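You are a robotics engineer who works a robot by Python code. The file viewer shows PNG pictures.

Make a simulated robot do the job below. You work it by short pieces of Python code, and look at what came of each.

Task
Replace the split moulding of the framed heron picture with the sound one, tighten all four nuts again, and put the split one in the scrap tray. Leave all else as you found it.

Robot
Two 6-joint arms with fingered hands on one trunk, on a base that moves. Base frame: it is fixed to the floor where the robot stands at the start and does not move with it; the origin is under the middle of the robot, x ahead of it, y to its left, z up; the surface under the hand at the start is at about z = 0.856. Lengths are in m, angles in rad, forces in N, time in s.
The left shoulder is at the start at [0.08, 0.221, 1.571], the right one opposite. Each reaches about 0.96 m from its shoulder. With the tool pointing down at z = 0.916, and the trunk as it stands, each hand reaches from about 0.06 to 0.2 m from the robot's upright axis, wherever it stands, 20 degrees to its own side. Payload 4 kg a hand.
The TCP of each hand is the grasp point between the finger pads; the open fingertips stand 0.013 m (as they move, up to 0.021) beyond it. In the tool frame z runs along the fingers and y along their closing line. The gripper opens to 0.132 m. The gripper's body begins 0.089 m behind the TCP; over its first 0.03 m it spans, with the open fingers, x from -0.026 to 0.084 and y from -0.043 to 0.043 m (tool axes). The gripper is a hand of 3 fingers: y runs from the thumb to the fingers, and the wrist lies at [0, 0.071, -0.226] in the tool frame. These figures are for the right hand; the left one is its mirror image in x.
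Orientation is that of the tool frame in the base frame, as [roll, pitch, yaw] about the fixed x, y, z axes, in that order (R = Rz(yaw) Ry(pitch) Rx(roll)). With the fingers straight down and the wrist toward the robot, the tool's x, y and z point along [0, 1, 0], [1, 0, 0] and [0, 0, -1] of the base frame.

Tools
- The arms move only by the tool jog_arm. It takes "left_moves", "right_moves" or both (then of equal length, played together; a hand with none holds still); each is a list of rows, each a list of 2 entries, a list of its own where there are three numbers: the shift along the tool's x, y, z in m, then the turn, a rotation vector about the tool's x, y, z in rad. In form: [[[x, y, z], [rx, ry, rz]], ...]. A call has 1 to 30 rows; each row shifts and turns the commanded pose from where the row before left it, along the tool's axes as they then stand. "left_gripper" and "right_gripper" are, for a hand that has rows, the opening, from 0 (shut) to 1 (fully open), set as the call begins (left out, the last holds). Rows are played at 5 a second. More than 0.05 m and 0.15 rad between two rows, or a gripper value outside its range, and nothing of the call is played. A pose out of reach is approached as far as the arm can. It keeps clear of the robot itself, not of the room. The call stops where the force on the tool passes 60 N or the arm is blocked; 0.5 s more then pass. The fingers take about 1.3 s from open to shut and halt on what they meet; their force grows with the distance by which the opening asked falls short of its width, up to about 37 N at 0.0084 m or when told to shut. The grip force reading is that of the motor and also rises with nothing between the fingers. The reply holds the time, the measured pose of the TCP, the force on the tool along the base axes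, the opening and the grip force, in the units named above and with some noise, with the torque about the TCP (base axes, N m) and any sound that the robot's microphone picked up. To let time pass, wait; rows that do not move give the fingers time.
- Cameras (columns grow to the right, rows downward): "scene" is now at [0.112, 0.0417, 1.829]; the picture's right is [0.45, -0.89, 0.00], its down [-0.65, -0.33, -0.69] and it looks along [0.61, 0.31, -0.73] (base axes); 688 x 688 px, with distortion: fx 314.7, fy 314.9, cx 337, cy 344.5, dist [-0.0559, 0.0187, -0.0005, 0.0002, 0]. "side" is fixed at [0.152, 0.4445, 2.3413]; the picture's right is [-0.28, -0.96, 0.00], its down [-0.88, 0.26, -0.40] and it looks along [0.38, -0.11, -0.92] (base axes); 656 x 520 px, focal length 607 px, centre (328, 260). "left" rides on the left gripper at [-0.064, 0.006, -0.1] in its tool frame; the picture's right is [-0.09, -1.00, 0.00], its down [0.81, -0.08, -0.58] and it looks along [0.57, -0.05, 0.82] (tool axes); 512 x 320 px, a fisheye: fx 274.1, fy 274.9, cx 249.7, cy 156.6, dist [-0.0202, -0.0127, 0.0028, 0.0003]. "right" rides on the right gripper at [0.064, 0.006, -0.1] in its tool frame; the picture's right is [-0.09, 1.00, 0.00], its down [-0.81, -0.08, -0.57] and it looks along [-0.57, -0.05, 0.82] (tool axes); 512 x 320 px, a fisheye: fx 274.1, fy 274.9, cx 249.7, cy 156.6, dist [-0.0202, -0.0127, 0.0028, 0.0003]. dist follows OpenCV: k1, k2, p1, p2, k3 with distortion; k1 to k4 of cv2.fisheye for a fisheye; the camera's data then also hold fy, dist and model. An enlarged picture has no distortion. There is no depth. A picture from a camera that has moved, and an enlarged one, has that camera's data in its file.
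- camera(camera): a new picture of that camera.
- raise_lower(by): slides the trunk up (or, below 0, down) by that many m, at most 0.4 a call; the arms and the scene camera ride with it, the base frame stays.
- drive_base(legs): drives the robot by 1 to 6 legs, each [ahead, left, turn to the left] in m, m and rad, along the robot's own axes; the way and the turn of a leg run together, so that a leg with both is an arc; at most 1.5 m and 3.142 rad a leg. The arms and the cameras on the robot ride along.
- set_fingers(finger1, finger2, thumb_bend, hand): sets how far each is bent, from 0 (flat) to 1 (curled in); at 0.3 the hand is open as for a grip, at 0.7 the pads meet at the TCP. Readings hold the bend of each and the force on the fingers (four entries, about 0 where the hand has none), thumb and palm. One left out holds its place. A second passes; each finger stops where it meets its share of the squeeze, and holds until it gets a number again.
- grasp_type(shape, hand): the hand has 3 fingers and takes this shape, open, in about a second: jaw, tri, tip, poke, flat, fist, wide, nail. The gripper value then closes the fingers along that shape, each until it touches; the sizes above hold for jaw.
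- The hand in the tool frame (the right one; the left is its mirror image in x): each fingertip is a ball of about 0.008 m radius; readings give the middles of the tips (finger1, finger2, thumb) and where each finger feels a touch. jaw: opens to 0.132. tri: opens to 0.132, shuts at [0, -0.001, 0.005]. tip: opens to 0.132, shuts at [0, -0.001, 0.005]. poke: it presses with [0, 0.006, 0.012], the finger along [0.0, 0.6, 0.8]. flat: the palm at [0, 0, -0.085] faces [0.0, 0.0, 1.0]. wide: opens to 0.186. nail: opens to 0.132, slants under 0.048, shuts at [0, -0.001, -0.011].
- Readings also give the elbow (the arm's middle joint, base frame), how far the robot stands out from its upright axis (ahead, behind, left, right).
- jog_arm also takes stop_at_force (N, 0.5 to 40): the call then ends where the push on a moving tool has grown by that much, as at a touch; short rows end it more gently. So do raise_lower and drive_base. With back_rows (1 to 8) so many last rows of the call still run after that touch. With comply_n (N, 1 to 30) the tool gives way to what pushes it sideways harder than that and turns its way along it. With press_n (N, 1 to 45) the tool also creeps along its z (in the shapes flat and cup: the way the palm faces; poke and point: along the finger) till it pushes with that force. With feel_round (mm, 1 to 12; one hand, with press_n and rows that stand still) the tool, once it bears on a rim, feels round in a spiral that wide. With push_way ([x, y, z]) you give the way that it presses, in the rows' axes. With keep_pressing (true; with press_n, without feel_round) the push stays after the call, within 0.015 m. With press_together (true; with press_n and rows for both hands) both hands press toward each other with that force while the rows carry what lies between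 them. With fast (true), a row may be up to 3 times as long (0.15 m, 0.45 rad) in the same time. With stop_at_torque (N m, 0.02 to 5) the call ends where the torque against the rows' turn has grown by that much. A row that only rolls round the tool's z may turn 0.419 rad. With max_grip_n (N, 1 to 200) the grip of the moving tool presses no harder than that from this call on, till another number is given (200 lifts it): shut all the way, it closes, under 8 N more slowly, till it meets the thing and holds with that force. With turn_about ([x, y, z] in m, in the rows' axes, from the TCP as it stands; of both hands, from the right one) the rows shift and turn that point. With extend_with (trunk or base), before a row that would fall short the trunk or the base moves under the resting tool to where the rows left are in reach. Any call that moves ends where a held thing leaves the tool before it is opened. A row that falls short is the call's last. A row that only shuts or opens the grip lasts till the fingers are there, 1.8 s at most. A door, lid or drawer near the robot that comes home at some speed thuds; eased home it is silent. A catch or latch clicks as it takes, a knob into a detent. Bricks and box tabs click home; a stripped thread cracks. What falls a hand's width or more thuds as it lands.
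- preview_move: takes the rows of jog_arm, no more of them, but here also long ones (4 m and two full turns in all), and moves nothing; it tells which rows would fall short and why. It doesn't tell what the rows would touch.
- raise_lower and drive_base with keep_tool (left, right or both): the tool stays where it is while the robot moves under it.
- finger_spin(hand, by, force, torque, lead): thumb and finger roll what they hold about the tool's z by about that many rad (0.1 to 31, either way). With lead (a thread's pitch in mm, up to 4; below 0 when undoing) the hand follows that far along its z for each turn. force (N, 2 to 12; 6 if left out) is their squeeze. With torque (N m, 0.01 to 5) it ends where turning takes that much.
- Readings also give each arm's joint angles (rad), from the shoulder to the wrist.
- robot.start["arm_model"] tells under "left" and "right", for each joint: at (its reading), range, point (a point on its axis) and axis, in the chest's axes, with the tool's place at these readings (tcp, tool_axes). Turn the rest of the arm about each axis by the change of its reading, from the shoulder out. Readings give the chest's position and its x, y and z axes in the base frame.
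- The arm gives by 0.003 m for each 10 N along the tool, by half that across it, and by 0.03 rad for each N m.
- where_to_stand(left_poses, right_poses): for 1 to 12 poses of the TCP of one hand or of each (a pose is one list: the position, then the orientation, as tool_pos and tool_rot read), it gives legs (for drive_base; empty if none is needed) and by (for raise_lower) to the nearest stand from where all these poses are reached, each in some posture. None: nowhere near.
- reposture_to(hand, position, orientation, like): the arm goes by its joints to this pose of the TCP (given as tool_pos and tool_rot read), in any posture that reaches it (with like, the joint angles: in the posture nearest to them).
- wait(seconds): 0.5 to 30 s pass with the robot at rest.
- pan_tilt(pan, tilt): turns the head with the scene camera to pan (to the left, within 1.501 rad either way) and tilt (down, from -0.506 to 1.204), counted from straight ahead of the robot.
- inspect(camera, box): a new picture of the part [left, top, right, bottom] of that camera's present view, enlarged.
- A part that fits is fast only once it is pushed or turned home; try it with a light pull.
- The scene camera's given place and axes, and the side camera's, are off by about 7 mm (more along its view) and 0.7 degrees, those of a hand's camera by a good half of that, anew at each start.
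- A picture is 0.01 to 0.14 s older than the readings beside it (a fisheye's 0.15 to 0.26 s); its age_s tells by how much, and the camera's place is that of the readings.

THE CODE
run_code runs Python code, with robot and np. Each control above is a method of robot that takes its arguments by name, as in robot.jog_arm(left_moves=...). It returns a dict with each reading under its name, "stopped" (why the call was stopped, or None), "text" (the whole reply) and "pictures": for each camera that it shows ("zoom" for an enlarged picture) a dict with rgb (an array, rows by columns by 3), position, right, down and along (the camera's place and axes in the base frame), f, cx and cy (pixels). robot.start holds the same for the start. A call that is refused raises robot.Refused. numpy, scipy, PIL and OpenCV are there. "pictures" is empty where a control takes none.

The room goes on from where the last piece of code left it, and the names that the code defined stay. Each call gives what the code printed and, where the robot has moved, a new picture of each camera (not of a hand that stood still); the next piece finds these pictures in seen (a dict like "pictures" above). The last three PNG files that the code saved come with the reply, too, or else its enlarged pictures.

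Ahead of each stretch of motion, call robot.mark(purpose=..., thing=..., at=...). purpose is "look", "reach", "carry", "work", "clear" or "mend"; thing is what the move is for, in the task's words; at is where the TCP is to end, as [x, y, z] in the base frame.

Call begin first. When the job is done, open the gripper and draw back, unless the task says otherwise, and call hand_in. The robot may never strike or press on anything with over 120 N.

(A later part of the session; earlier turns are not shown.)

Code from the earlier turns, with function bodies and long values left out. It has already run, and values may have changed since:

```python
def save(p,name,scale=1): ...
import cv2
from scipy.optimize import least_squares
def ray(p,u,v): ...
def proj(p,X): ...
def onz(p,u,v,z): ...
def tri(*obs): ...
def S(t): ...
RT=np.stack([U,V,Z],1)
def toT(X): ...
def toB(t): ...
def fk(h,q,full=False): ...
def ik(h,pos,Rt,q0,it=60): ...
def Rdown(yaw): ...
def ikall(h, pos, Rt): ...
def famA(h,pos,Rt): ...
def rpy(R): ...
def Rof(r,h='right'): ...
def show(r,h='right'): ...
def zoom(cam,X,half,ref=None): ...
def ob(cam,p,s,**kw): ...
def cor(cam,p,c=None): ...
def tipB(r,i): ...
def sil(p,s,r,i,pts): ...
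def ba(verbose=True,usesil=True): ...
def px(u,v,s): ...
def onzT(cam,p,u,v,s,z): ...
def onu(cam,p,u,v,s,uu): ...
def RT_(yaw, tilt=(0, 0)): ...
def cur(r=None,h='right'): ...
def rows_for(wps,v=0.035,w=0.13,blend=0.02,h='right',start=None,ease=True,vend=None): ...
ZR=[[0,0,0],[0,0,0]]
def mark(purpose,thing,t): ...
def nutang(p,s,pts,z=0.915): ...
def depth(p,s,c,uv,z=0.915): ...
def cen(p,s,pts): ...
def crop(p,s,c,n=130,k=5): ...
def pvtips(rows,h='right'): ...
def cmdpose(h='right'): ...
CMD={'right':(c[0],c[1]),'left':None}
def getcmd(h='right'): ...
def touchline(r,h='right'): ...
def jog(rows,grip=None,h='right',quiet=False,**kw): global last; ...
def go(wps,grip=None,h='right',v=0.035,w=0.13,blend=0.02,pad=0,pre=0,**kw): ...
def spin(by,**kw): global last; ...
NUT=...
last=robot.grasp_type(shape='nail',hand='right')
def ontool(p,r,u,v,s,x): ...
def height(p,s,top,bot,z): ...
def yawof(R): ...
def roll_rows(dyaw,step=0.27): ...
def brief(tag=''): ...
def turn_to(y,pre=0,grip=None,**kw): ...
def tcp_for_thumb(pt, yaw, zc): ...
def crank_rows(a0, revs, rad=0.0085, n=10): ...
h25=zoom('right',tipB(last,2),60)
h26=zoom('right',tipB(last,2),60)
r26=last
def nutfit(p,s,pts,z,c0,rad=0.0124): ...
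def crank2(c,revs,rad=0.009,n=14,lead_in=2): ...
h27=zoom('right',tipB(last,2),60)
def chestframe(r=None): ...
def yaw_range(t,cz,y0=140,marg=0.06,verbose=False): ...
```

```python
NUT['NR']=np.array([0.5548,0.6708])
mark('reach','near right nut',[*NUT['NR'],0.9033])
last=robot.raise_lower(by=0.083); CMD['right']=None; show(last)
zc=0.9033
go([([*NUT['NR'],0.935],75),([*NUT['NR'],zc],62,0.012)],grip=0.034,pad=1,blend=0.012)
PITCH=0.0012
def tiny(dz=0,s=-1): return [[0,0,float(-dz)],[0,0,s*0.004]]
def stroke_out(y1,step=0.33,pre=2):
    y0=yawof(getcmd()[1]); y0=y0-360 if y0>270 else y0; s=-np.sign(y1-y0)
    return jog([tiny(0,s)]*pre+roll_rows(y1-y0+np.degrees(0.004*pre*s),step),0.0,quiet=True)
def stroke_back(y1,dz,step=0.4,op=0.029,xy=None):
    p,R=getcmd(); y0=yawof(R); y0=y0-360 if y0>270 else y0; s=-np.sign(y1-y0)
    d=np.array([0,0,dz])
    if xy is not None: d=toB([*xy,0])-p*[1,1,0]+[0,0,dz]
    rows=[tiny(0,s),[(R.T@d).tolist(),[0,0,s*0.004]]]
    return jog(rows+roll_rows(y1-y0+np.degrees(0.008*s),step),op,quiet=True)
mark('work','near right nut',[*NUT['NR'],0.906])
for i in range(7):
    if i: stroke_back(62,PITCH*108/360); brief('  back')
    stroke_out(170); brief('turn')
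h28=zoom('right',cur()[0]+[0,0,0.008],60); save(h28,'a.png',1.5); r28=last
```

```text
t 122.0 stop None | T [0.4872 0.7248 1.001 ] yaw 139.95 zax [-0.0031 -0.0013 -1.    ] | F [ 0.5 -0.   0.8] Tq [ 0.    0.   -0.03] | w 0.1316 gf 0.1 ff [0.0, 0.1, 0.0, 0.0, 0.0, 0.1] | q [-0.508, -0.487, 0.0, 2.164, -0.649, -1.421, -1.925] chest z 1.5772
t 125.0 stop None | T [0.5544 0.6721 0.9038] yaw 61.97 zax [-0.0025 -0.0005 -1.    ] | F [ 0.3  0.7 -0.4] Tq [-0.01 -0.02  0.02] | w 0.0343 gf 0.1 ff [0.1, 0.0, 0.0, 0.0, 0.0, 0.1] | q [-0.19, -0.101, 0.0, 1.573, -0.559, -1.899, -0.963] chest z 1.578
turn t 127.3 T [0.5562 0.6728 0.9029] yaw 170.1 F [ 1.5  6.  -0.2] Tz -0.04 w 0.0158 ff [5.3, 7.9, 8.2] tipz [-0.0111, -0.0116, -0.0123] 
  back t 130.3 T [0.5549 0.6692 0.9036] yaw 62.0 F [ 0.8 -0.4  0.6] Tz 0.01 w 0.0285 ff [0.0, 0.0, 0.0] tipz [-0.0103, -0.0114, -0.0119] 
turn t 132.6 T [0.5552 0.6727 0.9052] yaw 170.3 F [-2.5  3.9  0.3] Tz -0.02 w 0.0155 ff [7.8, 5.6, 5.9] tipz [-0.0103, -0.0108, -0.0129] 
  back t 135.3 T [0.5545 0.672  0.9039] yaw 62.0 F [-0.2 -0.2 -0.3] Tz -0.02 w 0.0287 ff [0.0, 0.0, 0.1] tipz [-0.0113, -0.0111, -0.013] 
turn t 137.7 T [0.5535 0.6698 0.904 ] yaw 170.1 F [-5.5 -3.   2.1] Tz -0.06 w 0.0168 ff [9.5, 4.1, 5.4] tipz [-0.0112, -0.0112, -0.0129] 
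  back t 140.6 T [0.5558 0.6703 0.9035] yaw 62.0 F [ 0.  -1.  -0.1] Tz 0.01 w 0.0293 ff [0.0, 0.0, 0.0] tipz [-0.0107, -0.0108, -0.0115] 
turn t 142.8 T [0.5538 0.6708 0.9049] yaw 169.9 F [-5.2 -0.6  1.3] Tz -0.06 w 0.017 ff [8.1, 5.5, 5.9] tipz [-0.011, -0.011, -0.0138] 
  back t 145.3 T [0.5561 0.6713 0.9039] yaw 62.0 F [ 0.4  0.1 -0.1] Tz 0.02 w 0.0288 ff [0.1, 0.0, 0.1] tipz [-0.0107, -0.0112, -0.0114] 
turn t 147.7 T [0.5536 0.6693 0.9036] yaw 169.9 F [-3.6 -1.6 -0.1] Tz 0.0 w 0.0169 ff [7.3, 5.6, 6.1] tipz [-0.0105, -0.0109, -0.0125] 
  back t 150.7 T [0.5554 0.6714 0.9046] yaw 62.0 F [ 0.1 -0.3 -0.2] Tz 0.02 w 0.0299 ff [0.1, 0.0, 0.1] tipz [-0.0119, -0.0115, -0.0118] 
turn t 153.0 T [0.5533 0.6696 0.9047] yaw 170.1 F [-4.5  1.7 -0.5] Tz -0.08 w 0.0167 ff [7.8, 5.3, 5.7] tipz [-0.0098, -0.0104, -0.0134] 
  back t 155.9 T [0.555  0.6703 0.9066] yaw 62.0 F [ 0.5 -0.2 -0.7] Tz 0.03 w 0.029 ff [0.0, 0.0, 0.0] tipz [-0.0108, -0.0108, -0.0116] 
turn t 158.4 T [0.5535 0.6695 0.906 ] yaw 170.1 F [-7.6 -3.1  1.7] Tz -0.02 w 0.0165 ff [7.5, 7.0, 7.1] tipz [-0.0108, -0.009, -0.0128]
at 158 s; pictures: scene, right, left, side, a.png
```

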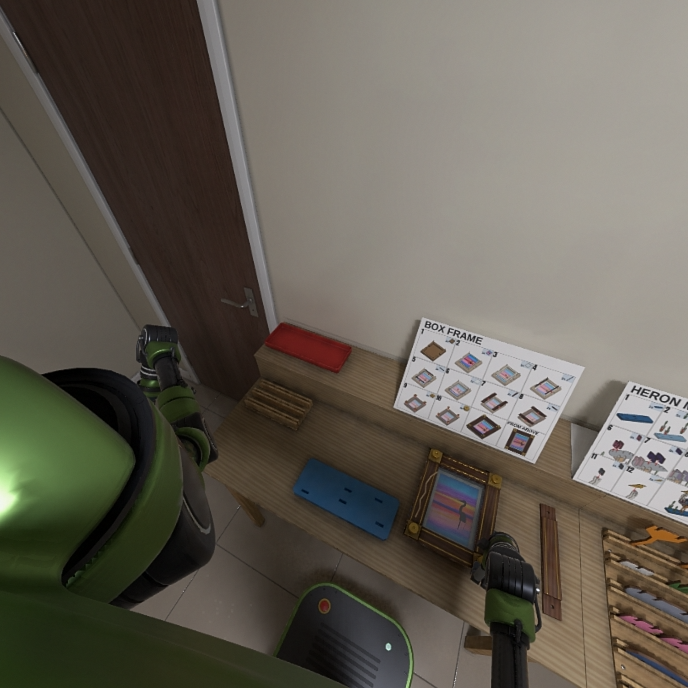

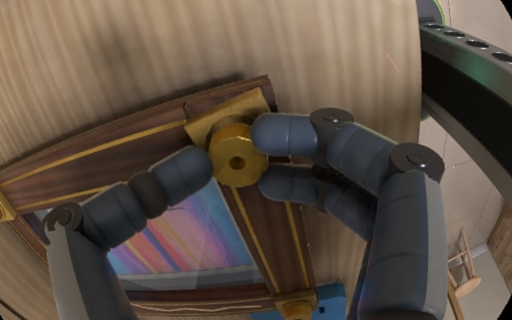

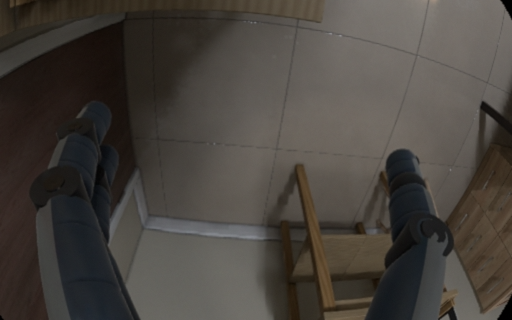

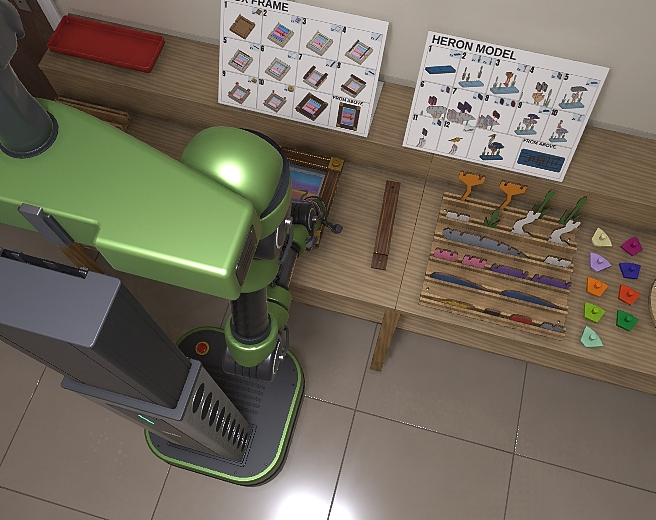

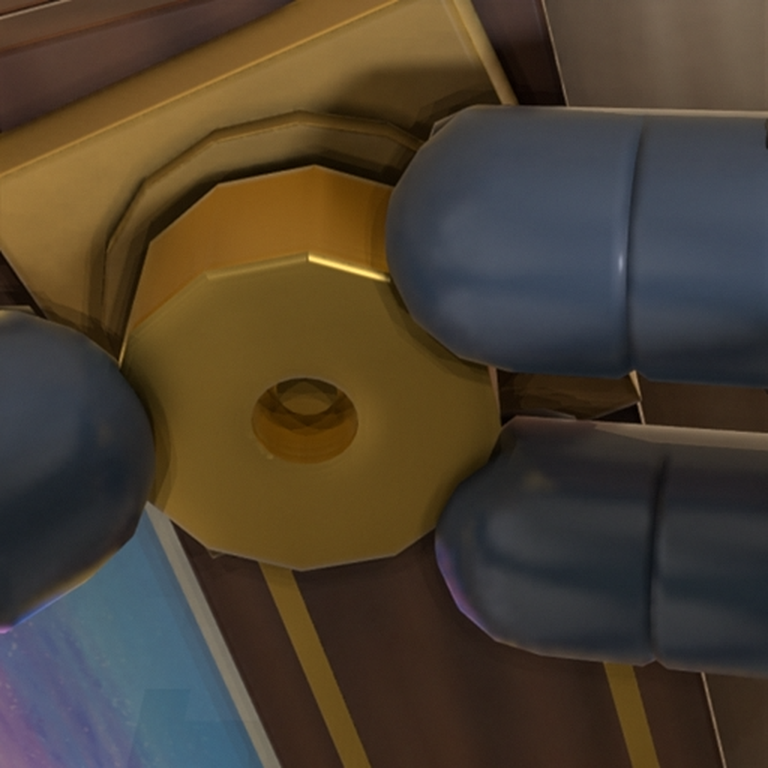

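```python
v28=[(206,273),(310,257),(500,430),(397,555),(302,570),(209,552),(124,353)]
a=nutang(h28,1.5,v28,z=0.919); print(a,depth(h28,1.5,a[0],(308,390),z=0.919), 'in tool',Rof(last).T@(toB([*a[0][:2],0.919])-cur()[0]))
s5=zoom('scene',toB([0.68,0.755,0.90]),72); save(s5,'b.png',1.2)
print('cmd',toT(cmdpose()[0]),toT(getcmd()[0]))
```

```text
(array([0.558 , 0.6675, 0.0123]), np.float64(13.1), 0.0008) (np.float64(3.97), np.float64(0.08)) in tool [ 0.0013 -0.0047 -0.013 ]
cmd [0.5548 0.6706 0.9058] [0.5548 0.6708 0.9055]
at 158 s; pictures: scene, side, b.png
```

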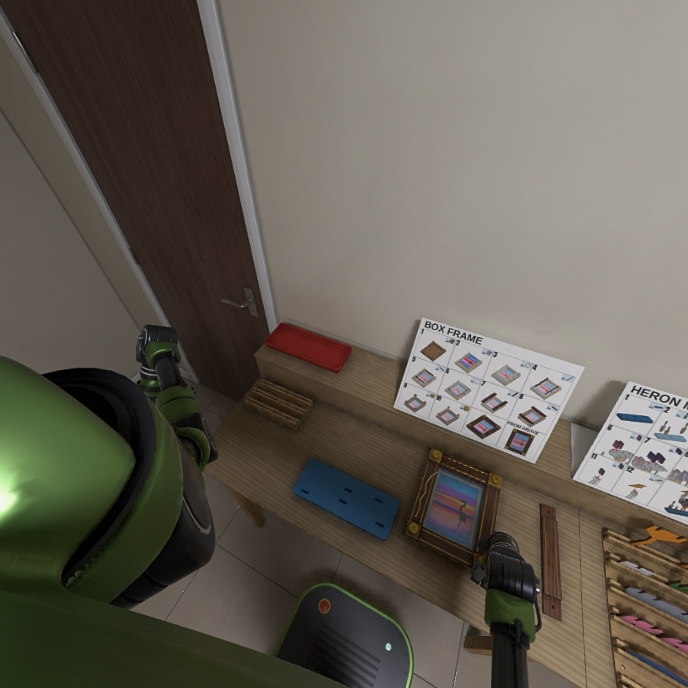

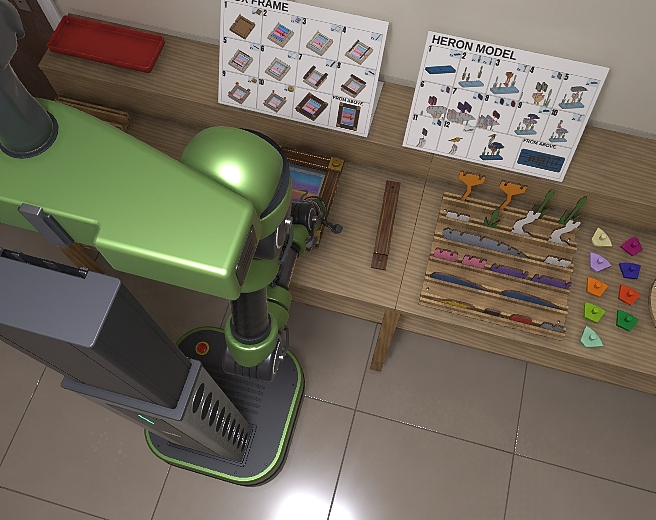

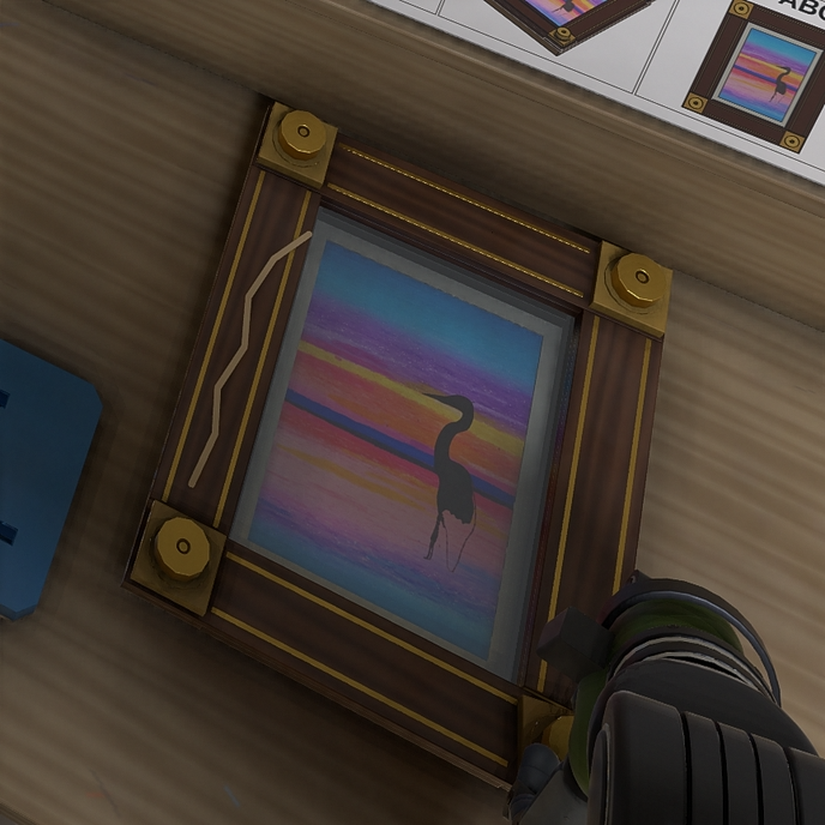

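```python
for k,uv in {'FL':(303,131),'FR':(642,277),'NL':(183,546)}.items(): print(k,onzT('scene',s5,*uv,1.2,0.9153))
def felt(r=None):
    r=r or last; t=np.array(r['right_fingertips']); x=(t[0,1]-t[1,1])/1.4+0.0008; y=((t[0,1]+t[1,1])/2+t[2,1])/2
    p,R=cur(r); return toT(p+R@np.array([x,y,-0.008]))[:2],np.array([x,y])
print(felt(),last['right_fingertips'])
PITCH=0.001
def strokes(name,n,ya,yb,first_back=True,gain=0.6,log=True):
    # grip from ya to yb (yb>ya undoes); hand follows the thread
    out=[]
    for i in range(n):
        if i or first_back:
            stroke_back(ya,PITCH*(yb-ya)/360*0.95,xy=NUT[name])
        stroke_out(yb); r=last
        c,off=felt(); NUT[name]=NUT[name]+gain*np.clip(c-NUT[name],-0.003,0.003)
        F=toT(r['right_ft_force']); out.append('%.0f z%.4f F%.0f,%.0f,%.0f Tz%.2f w%.4f c%.4f,%.4f'%(r['clock'],r['right_tool_pos'][2],*F,r['right_ft_torque'][2],r['right_width'],*c))
        if r['stopped'] or r['right_width']<0.012 or abs(F[2])>8: print('!! check',r['stopped']); break
    if log: print('\n'.join(out))
NUT['NR']=np.array([0.5575,0.668])
mark('work','near right nut',[*NUT['NR'],0.909])
strokes('NR',11,62,170)
h29=zoom('right',cur()[0]+[0,0,0.008],60); save(h29,'a.png',1.5); r29=last
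```

```text
FL [0.7874 0.8468 0.9153]
FR [0.7863 0.6667 0.9153]
NL [0.5576 0.848  0.9153]
(array([0.5586, 0.6685]), array([ 0.0002, -0.0051])) [[0.0118, 0.0113, -0.0108], [-0.0123, 0.0122, -0.009], [0.0008, -0.022, -0.0128]]
164 z0.9065 F1,4,-1 Tz-0.04 w0.0157 c0.5589,0.6681
169 z0.9054 F-1,4,0 Tz-0.03 w0.0167 c0.5588,0.6659
174 z0.9071 F-0,5,1 Tz-0.02 w0.0153 c0.5585,0.6665
179 z0.9072 F-2,6,1 Tz-0.04 w0.0162 c0.5597,0.6628
185 z0.9079 F-5,6,0 Tz0.01 w0.0161 c0.5604,0.6615
190 z0.9085 F-3,6,1 Tz0.00 w0.0156 c0.5604,0.6608
194 z0.9083 F1,3,0 Tz-0.01 w0.0158 c0.5599,0.6608
199 z0.9091 F1,7,1 Tz0.02 w0.0151 c0.5593,0.6595
204 z0.9081 F-1,4,-0 Tz-0.02 w0.0164 c0.5615,0.6589
209 z0.9092 F0,5,0 Tz-0.03 w0.0140 c0.5598,0.6577
214 z0.9100 F-0,6,3 Tz-0.02 w0.0152 c0.5606,0.6588
at 214 s; pictures: scene, right, side, a.png
```

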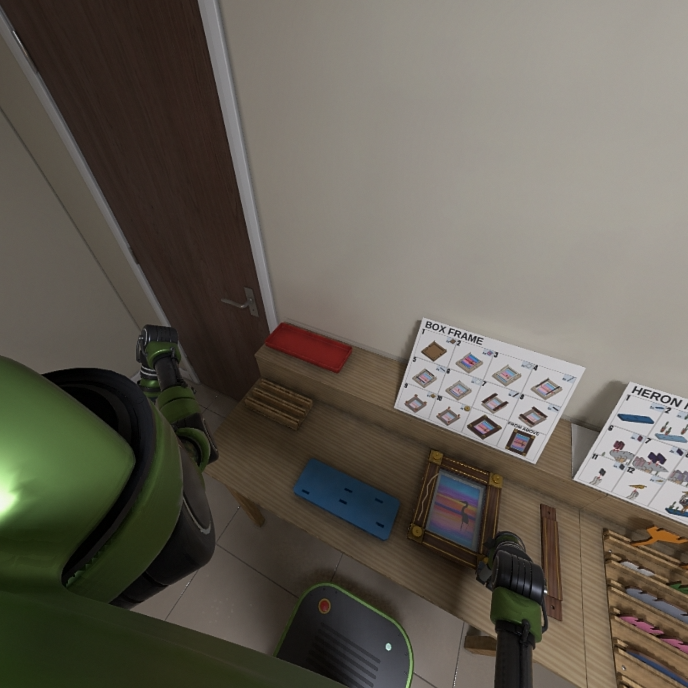

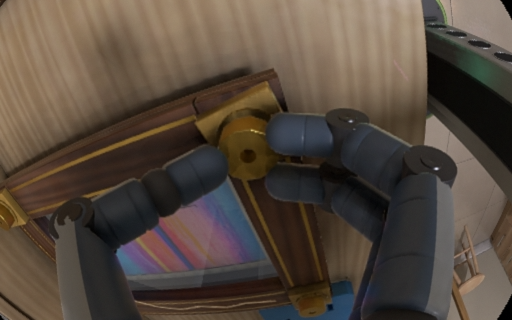

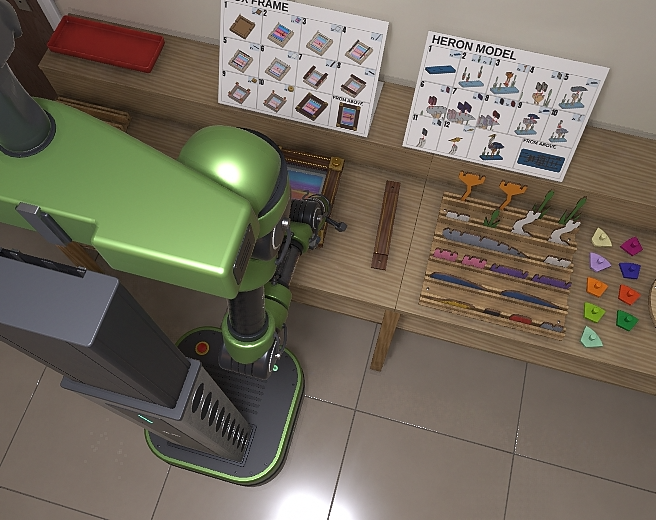

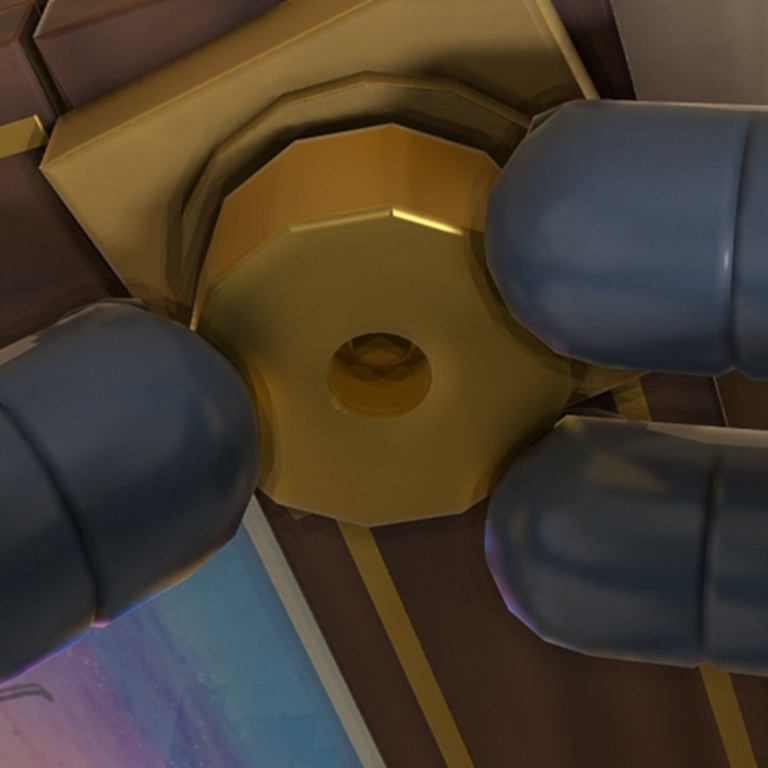

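```python
p,R=getcmd(); t=toT(p); print(t)
mark('carry','near right nut',[t[0],t[1],0.925])
go([([t[0],t[1],t[2]+0.016],None)],v=0.003,stop_at_force=3.5)
h30=zoom('right',cur()[0]+[0,0,0.004],80); save(h30,'a.png',1.5); r30=last
```

```text
[0.5602 0.6584 0.9086]
t 215.7 stop None | T [0.5579 0.658  0.9243] yaw 169.86 zax [-0.0014  0.0013 -1.    ] | F [-0.6  0.1 -0.5] Tq [-0.01  0.04  0.03] | w 0.0124 gf 9.9 ff [4.5, 3.7, 0.0, 0.1, 8.8, 0.0] | q [0.0, -0.386, 0.0, 1.876, -0.15, -0.803, -2.902] chest z 1.5771
   tips [[0.0119, 0.0149, -0.0097], [-0.0124, 0.014, -0.0109], [0.0003, -0.0145, -0.0129]] touch [[0.0067, 0.0092, -0.0023], [-0.008, 0.0092, -0.0031], [0.0011, -0.0118, -0.0028]]
at 216 s; pictures: scene, right, side, a.png
```

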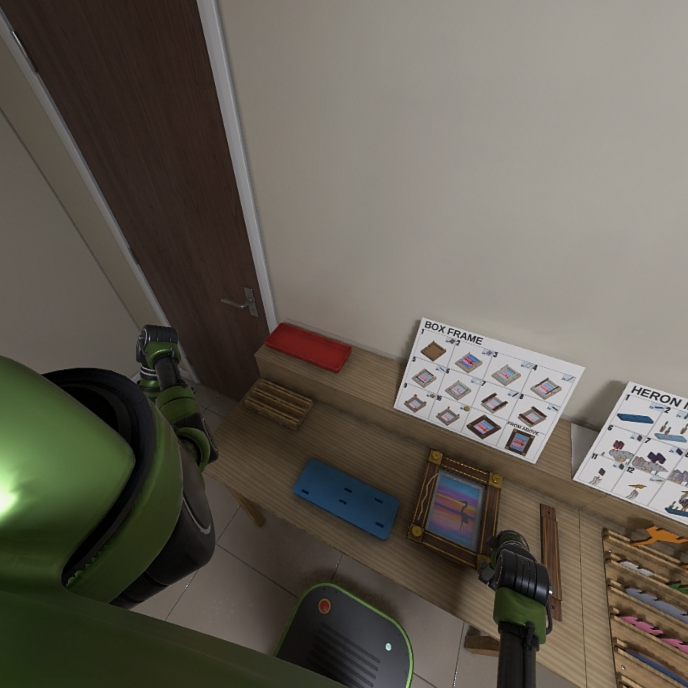

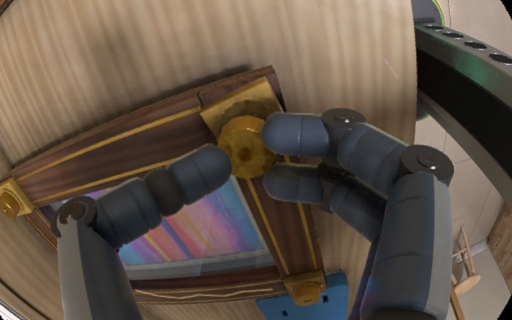

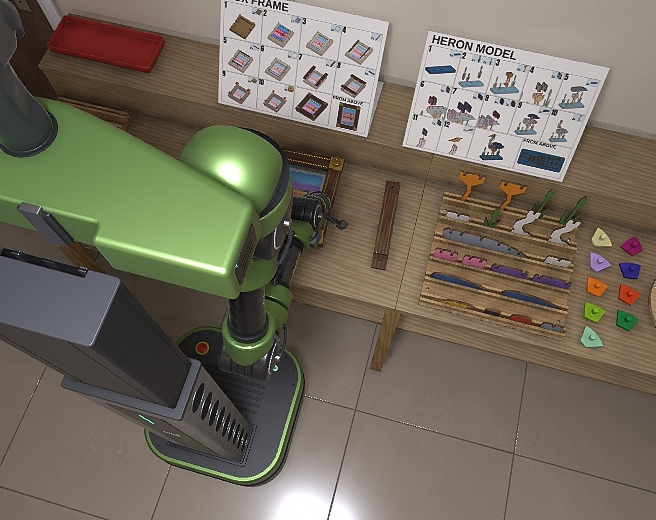

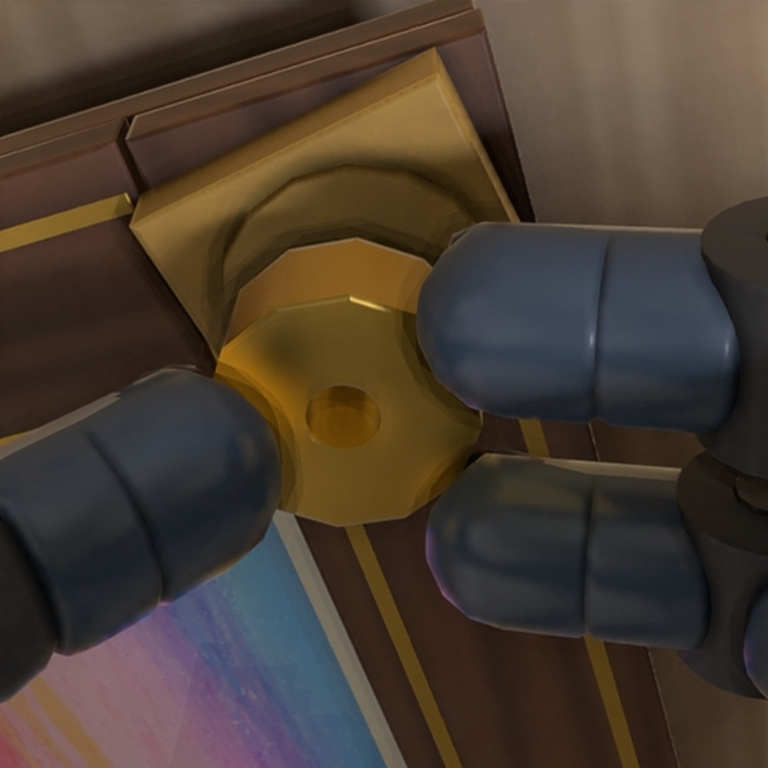

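```python
PARK={'NR':(0.472,0.45),'NL':(0.472,0.50),'FR':(0.472,0.55),'FL':(0.472,0.60)}
for k,v in PARK.items(): print(k,yaw_range([*v,0.85],1.578,y0=110),yaw_range([*v,0.89],1.578,y0=110))
t=toT(getcmd()[0])
mark('carry','near right nut',[*PARK['NR'],0.853])
go([([t[0],t[1],0.945],165),([0.485,0.52,0.935],130),([*PARK['NR'],0.90],120),([*PARK['NR'],0.866],120,0.02)],blend=0.03,pad=1)
go([([*PARK['NR'],0.846],120)],v=0.002,stop_at_force=2)
h31=zoom('right',cur()[0]+[0,0,0.004],80); save(h31,'a.png',1.2); r31=last
```

```text
NR [-15, 125] [10, 125]
NL [-5, 135] [15, 135]
FR [5, 145] [25, 145]
FL [15, 155] [35, 155]
t 217.3 stop None | T [0.5032 0.5493 0.9405] yaw 137.38 zax [ 0.0002  0.0026 -1.    ] | F [ 0.2  0.1 -0.2] Tq [-0.01 -0.02  0.02] | w 0.0124 gf 9.8 ff [4.5, 3.8, 0.0, 0.1, 8.7, 0.1] | q [0.363, -0.459, 0.0, 1.97, -0.304, -0.874, -2.648] chest z 1.5771
   tips [[0.0119, 0.0149, -0.0097], [-0.0124, 0.014, -0.0109], [0.0003, -0.0145, -0.0129]] touch [[0.0066, 0.0105, -0.003], [-0.0072, 0.0089, -0.003], [0.0021, -0.0118, -0.0033]]
   >> ["right hand out of reach, approached as far as the arm can: row 6 (row 6: the arm would meet the robot's body; short by 0.025 m and 0.087 rad)"]
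Traceback (most recent call last):
  File "code49", line 6, in <module>
    go([([*PARK['NR'],0.846],120)],v=0.002,stop_at_force=2)
    ~~^^^^^^^^^^^^^^^^^^^^^^^^^^^^^^^^^^^^^^^^^^^^^^^^^^^^^
  File "code32", line 24, in go
    return jog([ZR]*pre+rows_for(wps,v,w,blend,h,start=getcmd(h))+[ZR]*pad,grip,h,**kw)
  File "code32", line 11, in jog
    last=robot.jog_arm(**a,**kw)
Refused: the rows must be a list of 1 to 30 entries
at 217 s; pictures: scene, right, side
```

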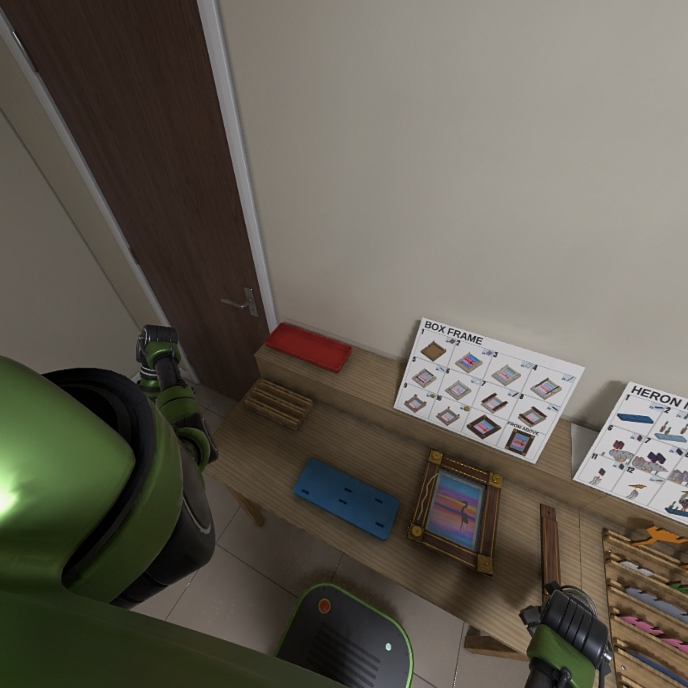

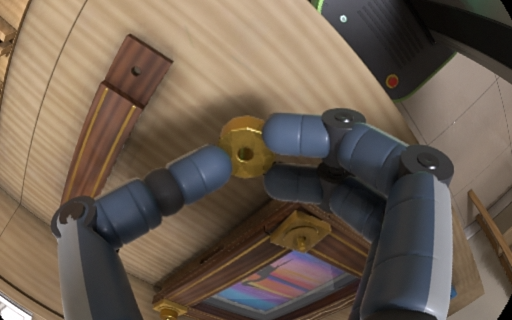

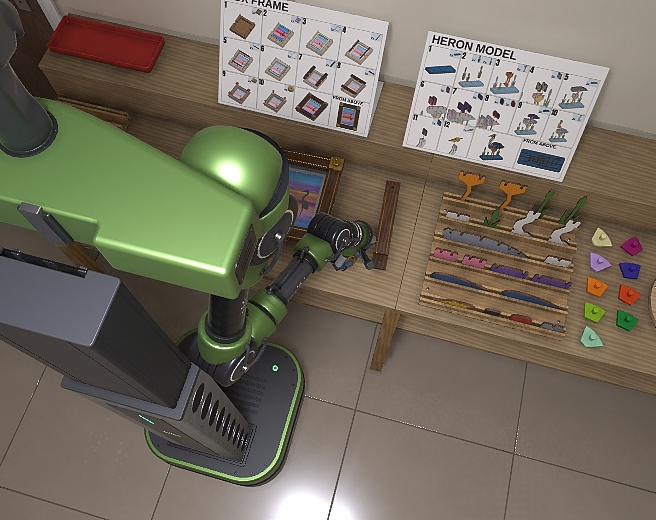

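```python
def pv(wps,h='right',start=None):
    rows=rows_for(wps,0.045,0.14,0.02,h,start=getcmd(h))
    if len(rows)>30: rows=rows_for(wps,0.09,0.28,0.02,h,start=getcmd(h))
    return robot.preview_move(**{h+'_moves':rows})['text'].split('\n')[0]
for v in (0.45,0.50,0.55,0.60):
    for yw in (125,110,90):
        print(v,yw,pv([([0.49,(v+0.55)/2,0.91],yw),([0.472,v,0.89],yw),([0.472,v,0.85],yw)])[:150])
def go(wps,grip=None,h='right',v=0.035,w=0.13,blend=0.02,pad=0,pre=0,check=True,**kw):
    rows=[tiny(0,0.25)]*pre+rows_for(wps,v,w,blend,h,start=getcmd(h))+[ZR]*pad
    if pre: rows[pre-1]=tiny(0,-0.25*(pre-1)) if pre>1 else ZR
    assert len(rows)<=30,len(rows)
    if check:
        t=robot.preview_move(**{h+'_moves':rows})['text'].split('\n')[0]
        if not t.startswith('every row'): raise RuntimeError(t)
    return jog(rows,grip,h,**kw)
```

```text
0.45 125 right hand would fall short: row 1, 2, 3, 4 (row 1: the arm would meet the robot's body; short by 0.017 m and 0.07 rad; another posture of the arm rea
0.45 110 right hand would fall short: row 1, 2, 3 (row 1: the arm would meet the robot's body; short by 0.007 m and 0.052 rad; another posture of the arm reach
0.45 90 every row is in reach
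0.5 125 right hand would fall short: row 1, 2, 3, 4 (row 1: the arm would meet the robot's body; short by 0.01 m and 0.052 rad; another posture of the arm rea
0.5 110 every row is in reach
0.5 90 every row is in reach
0.55 125 every row is in reach
0.55 110 every row is in reach
0.55 90 every row is in reach
0.6 125 every row is in reach
0.6 110 every row is in reach
0.6 90 every row is in reach
at 217 s; pictures: scene, side
```

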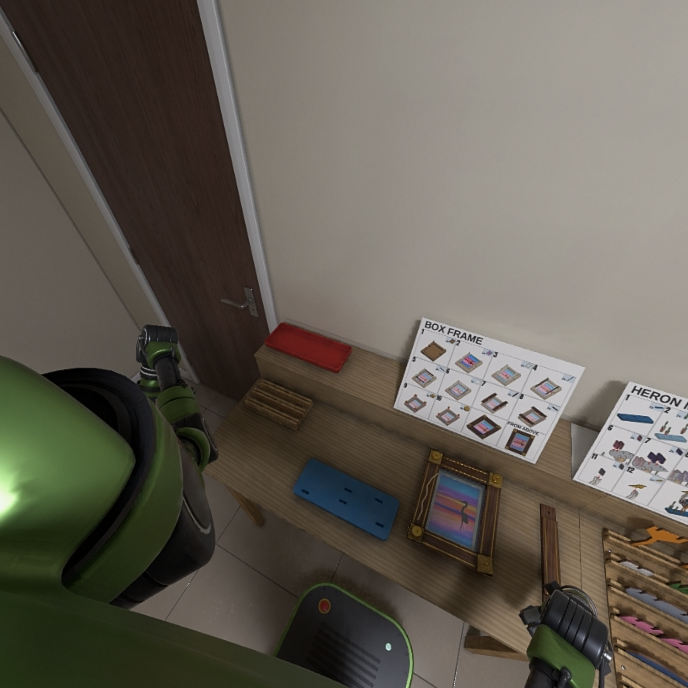

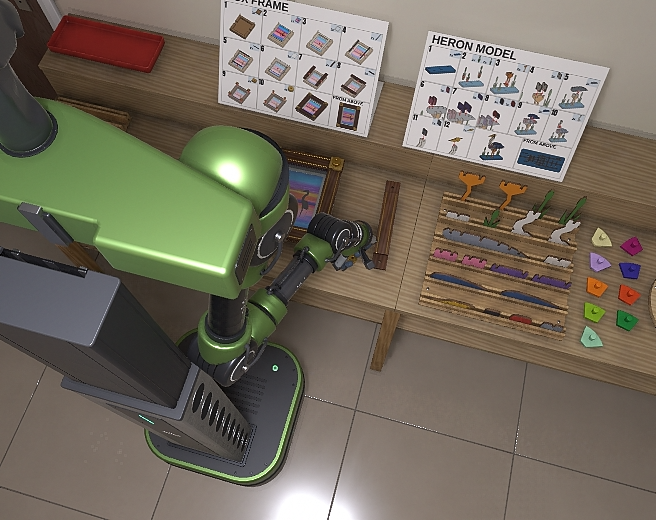

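```python
PARK={'NR':(0.48,0.445,100),'NL':(0.478,0.50,120),'FR':(0.475,0.55,125),'FL':(0.47,0.60,135)}
mark('carry','near right nut',[*PARK['NR'][:2],0.853])
go([([0.495,0.51,0.92],112),([0.48,0.445,0.895],100),([0.48,0.445,0.866],100,0.02)],blend=0.03)
go([([0.48,0.445,0.846],100)],v=0.002,stop_at_force=2)
h31=zoom('right',cur()[0]+[0,0,0.004],80); save(h31,'a.png',1.2); r31=last
```

```text
t 219.4 stop None | T [0.4817 0.4449 0.8661] yaw 100.07 zax [-0.0042  0.0009 -1.    ] | F [ 0.2  0.1 -0.5] Tq [-0.03 -0.02  0.  ] | w 0.0124 gf 10.1 ff [4.5, 3.9, 0.1, 0.0, 8.3, 0.0] | q [0.632, -0.262, 0.0, 1.607, -0.6, -0.895, -2.112] chest z 1.5771
   tips [[0.0119, 0.0149, -0.0097], [-0.0124, 0.014, -0.0109], [0.0003, -0.0145, -0.0129]] touch [[0.0071, 0.0099, -0.0036], [-0.0067, 0.0091, -0.0035], [0.0013, -0.0125, -0.0032]]
t 221.5 stop stopped in row 8 (right hand): the force on the tool changed by as much as was asked; the commanded pose now lies on the row's line, as far along as the tool got | T [0.4808 0.4452 0.8555] yaw 100.07 zax [-0.0038 -0.0013 -1.    ] | F [ 0.1 -0.2  0.2] Tq [0.01 0.03 0.02] | w 0.0133 gf 10.6 ff [5.0, 4.1, 0.1, 0.1, 9.4, 0.0] | q [0.634, -0.255, 0.0, 1.569, -0.616, -0.869, -2.089] chest z 1.5776
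   tips [[0.0116, 0.0159, -0.011], [-0.0117, 0.0152, -0.0114], [0.0003, -0.0145, -0.0129]] touch [[0.0077, 0.0107, -0.0034], [-0.0077, 0.0105, -0.0032], [0.0017, -0.0119, -0.0029]]
   >> ["stopped in row 8 (right hand): the force on the tool changed by as much as was asked; the commanded pose now lies on the row's line, as far along as the tool got"]
at 222 s; pictures: scene, right, side, a.png
```

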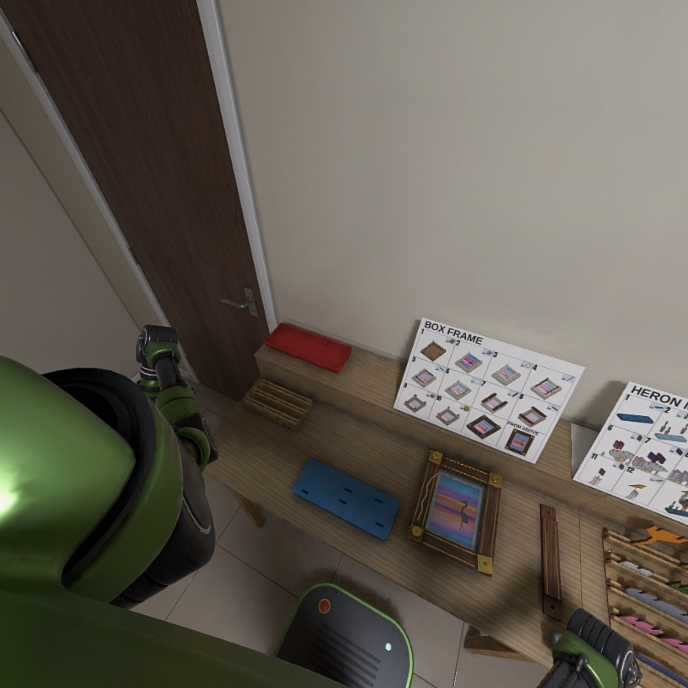

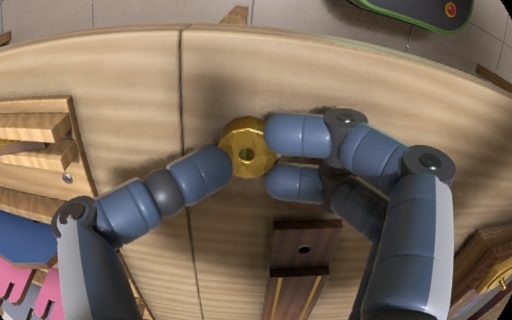

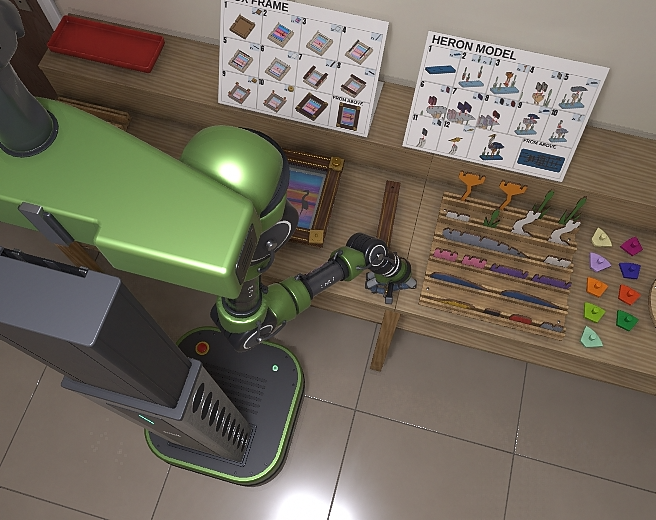

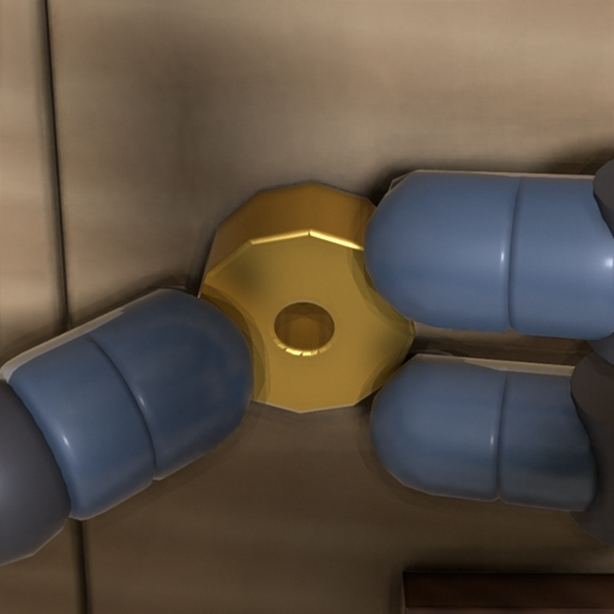

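```python
def topview(cam,p,c,z,half=0.03,res=0.0002,halfv=None):
    hv=halfv or half; nu=int(2*half/res)+1; nv=int(2*hv/res)+1
    uu=c[0]+half-np.arange(nu)*res; vv=c[1]+hv-np.arange(nv)*res
    G=np.stack([*np.meshgrid(uu,vv,indexing='ij'),np.full((nu,nv),z)],-1).reshape(-1,3)@RT.T
    uv=proj(cor(cam,p),G).reshape(nu,nv,2).astype(np.float32)
    return cv2.remap(p['rgb'],uv[...,0],uv[...,1],cv2.INTER_CUBIC)
def findring(cam,p,c,z=0.9150,half=0.018,res=0.0002):
    im=topview(cam,p,c,z,half,res).astype(np.float32); g=np.log(im[...,0]+im[...,1]+10)
    n=int(0.007/res); y,x=np.mgrid[-n:n+1,-n:n+1]*res; r=np.hypot(x,y)
    T=cv2.GaussianBlur(np.where((r>0.002)&(r<0.0034),0.,1.).astype(np.float32),(0,0),0.0004/res)
    M=cv2.matchTemplate(g,T,cv2.TM_CCOEFF_NORMED); _,mx,_,(j,i)=cv2.minMaxLoc(M)
    return np.array([c[0]+half-(i+n)*res,c[1]+half-(j+n)*res]),round(mx,2)
LOC={'NR':np.array([-0.115,-0.09]),'FR':np.array([0.115,-0.09]),'NL':np.array([-0.115,0.09]),'FL':np.array([0.115,0.09])}
def fitframe(obs):
    f=lambda x: np.concatenate([x[:2]+np.array([[np.cos(x[2]),-np.sin(x[2])],[np.sin(x[2]),np.cos(x[2])]])@LOC[k]-v for k,v in obs.items()])
    so=least_squares(f,[0.67,0.75,0]); return so.x,np.abs(so.fun).max()
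def fpt(l,F=None):
    F=FR_ if F is None else F; return F[:2]+np.array([[np.cos(F[2]),-np.sin(F[2])],[np.sin(F[2]),np.cos(F[2])]])@np.array(l)
obs={}
for k in ('NL','FL','FR'):
    z=zoom('scene',toB([*NUT[k],0.915]),57); obs[k],sc=findring('scene',z,NUT[k]); print(k,obs[k],sc)
FR_,e=fitframe(obs); print(FR_[:2],np.degrees(FR_[2]),e,fpt(LOC['NR']))
for k in NUT: NUT[k]=fpt(LOC[k])
PARKED={'NR':felt()[0]}; print(PARKED)
print(yaw_range([*NUT['NL'],0.903],1.578))
mark('reach','near left nut',[*NUT['NL'],0.9025])
go([([0.48,0.445,0.90],100),([0.52,0.60,0.945],110),([*NUT['NL'],0.945],110),([*NUT['NL'],0.925],100,0.02)],grip=0.034,pre=2,pad=2,blend=0.04,v=0.042)
h32=zoom('right',toB([*NUT['NL'],0.915]),50); print(findring('right',h32,NUT['NL'],0.915)); save(h32,'a.png',1)
```

```text
NL [0.5535 0.8389] 0.92
FL [0.7832 0.8457] 0.89
FR [0.7885 0.6656] 0.87
[0.671  0.7523] 1.6660488446542987 0.00011295017734747059 [0.5586 0.659 ]
{'NR': array([0.4795, 0.4455])}
[85, 200]
t 225.3 stop None | T [0.554  0.8403 0.9247] yaw 99.90 zax [-0.0012 -0.0049 -1.    ] | F [-0.4 -0.  -0.6] Tq [ 0.01 -0.    0.02] | w 0.0329 gf 0.1 ff [0.1, 0.0, 0.0, 0.0, 0.0, 0.0] | q [-0.702, -0.021, 0.0, 1.552, -0.625, -1.868, -1.131] chest z 1.5762
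(array([0.553 , 0.8395]), 0.91)
at 225 s; pictures: scene, right, side, a.png
```

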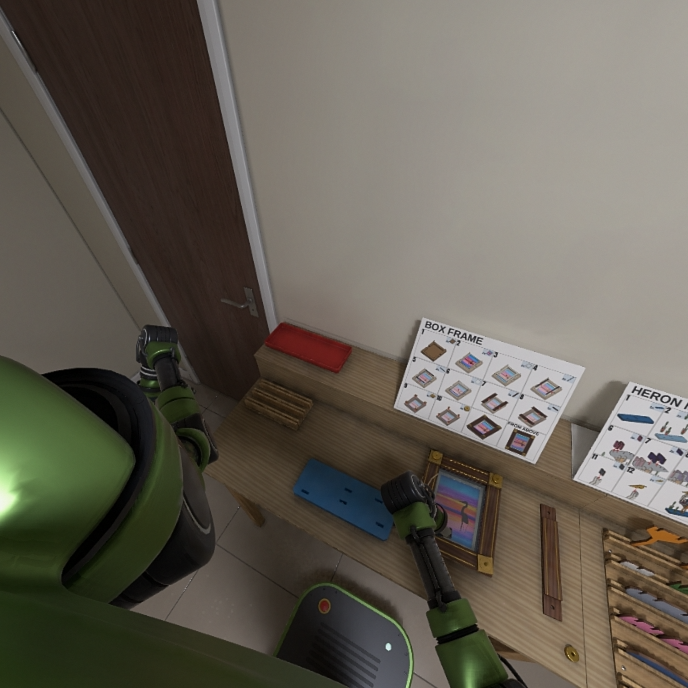

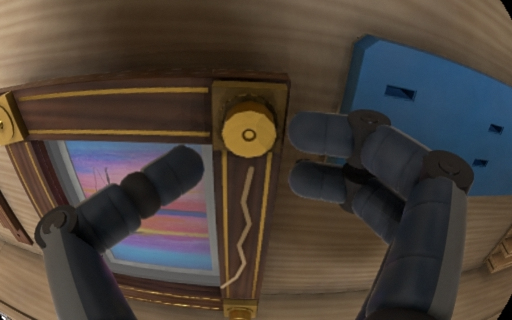

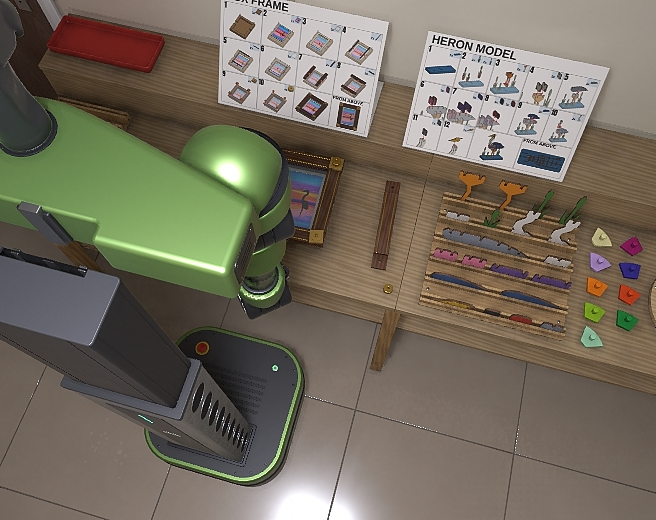

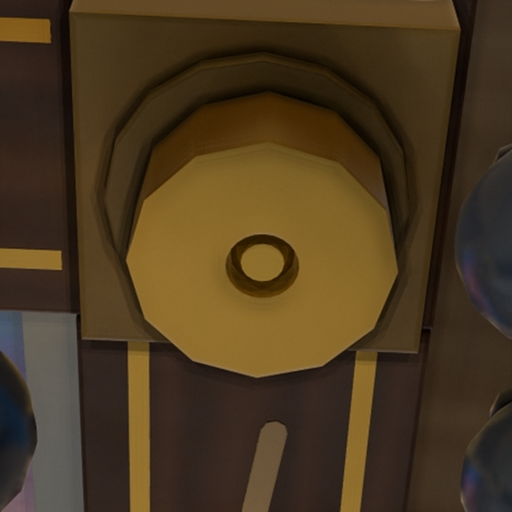

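```python
NUT['NL']=np.array([0.5532,0.8392])
go([([*NUT['NL'],0.9025],90)],v=0.009)
mark('work','near left nut',[*NUT['NL'],0.905])
jog([ZR],grip=0.0,max_grip_n=14)
for d in (4,6,10):
    jog(roll_rows(d,0.06)+[ZR],quiet=True); brief()
h33=zoom('right',cur()[0]+[0,0,0.008],60); save(h33,'a.png',1)
```

```text
t 226.6 stop None | T [0.5539 0.8389 0.9018] yaw 89.81 zax [-0.004  -0.0026 -1.    ] | F [-0.   0.2 -0.3] Tq [ 0.01 -0.01  0.01] | w 0.0329 gf 0.1 ff [0.0, 0.0, 0.1, 0.0, 0.0, 0.0] | q [-0.681, 0.017, 0.0, 1.442, -0.555, -1.894, -0.955] chest z 1.5762
t 228.6 stop None | T [0.5538 0.8387 0.9015] yaw 89.87 zax [-0.005   0.0006 -1.    ] | F [ 0.8 -0.9  0.7] Tq [ 0.09 -0.03 -0.03] | w 0.0164 gf 14.1 ff [5.7, 6.3, 0.1, 0.0, 13.3, 0.0] | q [-0.679, 0.017, 0.0, 1.443, -0.553, -1.892, -0.955] chest z 1.577
   tips [[0.0114, 0.0158, -0.0113], [-0.0123, 0.0155, -0.0111], [-0.0004, -0.0177, -0.0121]] touch [[0.0063, 0.0093, -0.0064], [-0.0068, 0.0102, -0.0056], [-0.0011, -0.011, -0.0114]]
 t 229.3 T [0.5549 0.8388 0.9009] yaw 93.8 F [ 1.  -2.1 -0.3] Tz -0.07 w 0.0164 ff [6.0, 5.5, 12.7] tipz [-0.0113, -0.0111, -0.0121] 
 t 230.0 T [0.5548 0.839  0.9016] yaw 99.5 F [ 4.3 -3.4 -0.8] Tz -0.04 w 0.0163 ff [5.4, 6.3, 12.6] tipz [-0.0113, -0.0114, -0.0121] 
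 t 230.9 T [0.5536 0.8397 0.9013] yaw 109.6 F [ 2.2 -2.3 -0.9] Tz -0.16 w 0.0157 ff [7.0, 4.7, 11.9] tipz [-0.0106, -0.0112, -0.0121]
at 231 s; pictures: scene, right, side, a.png
```

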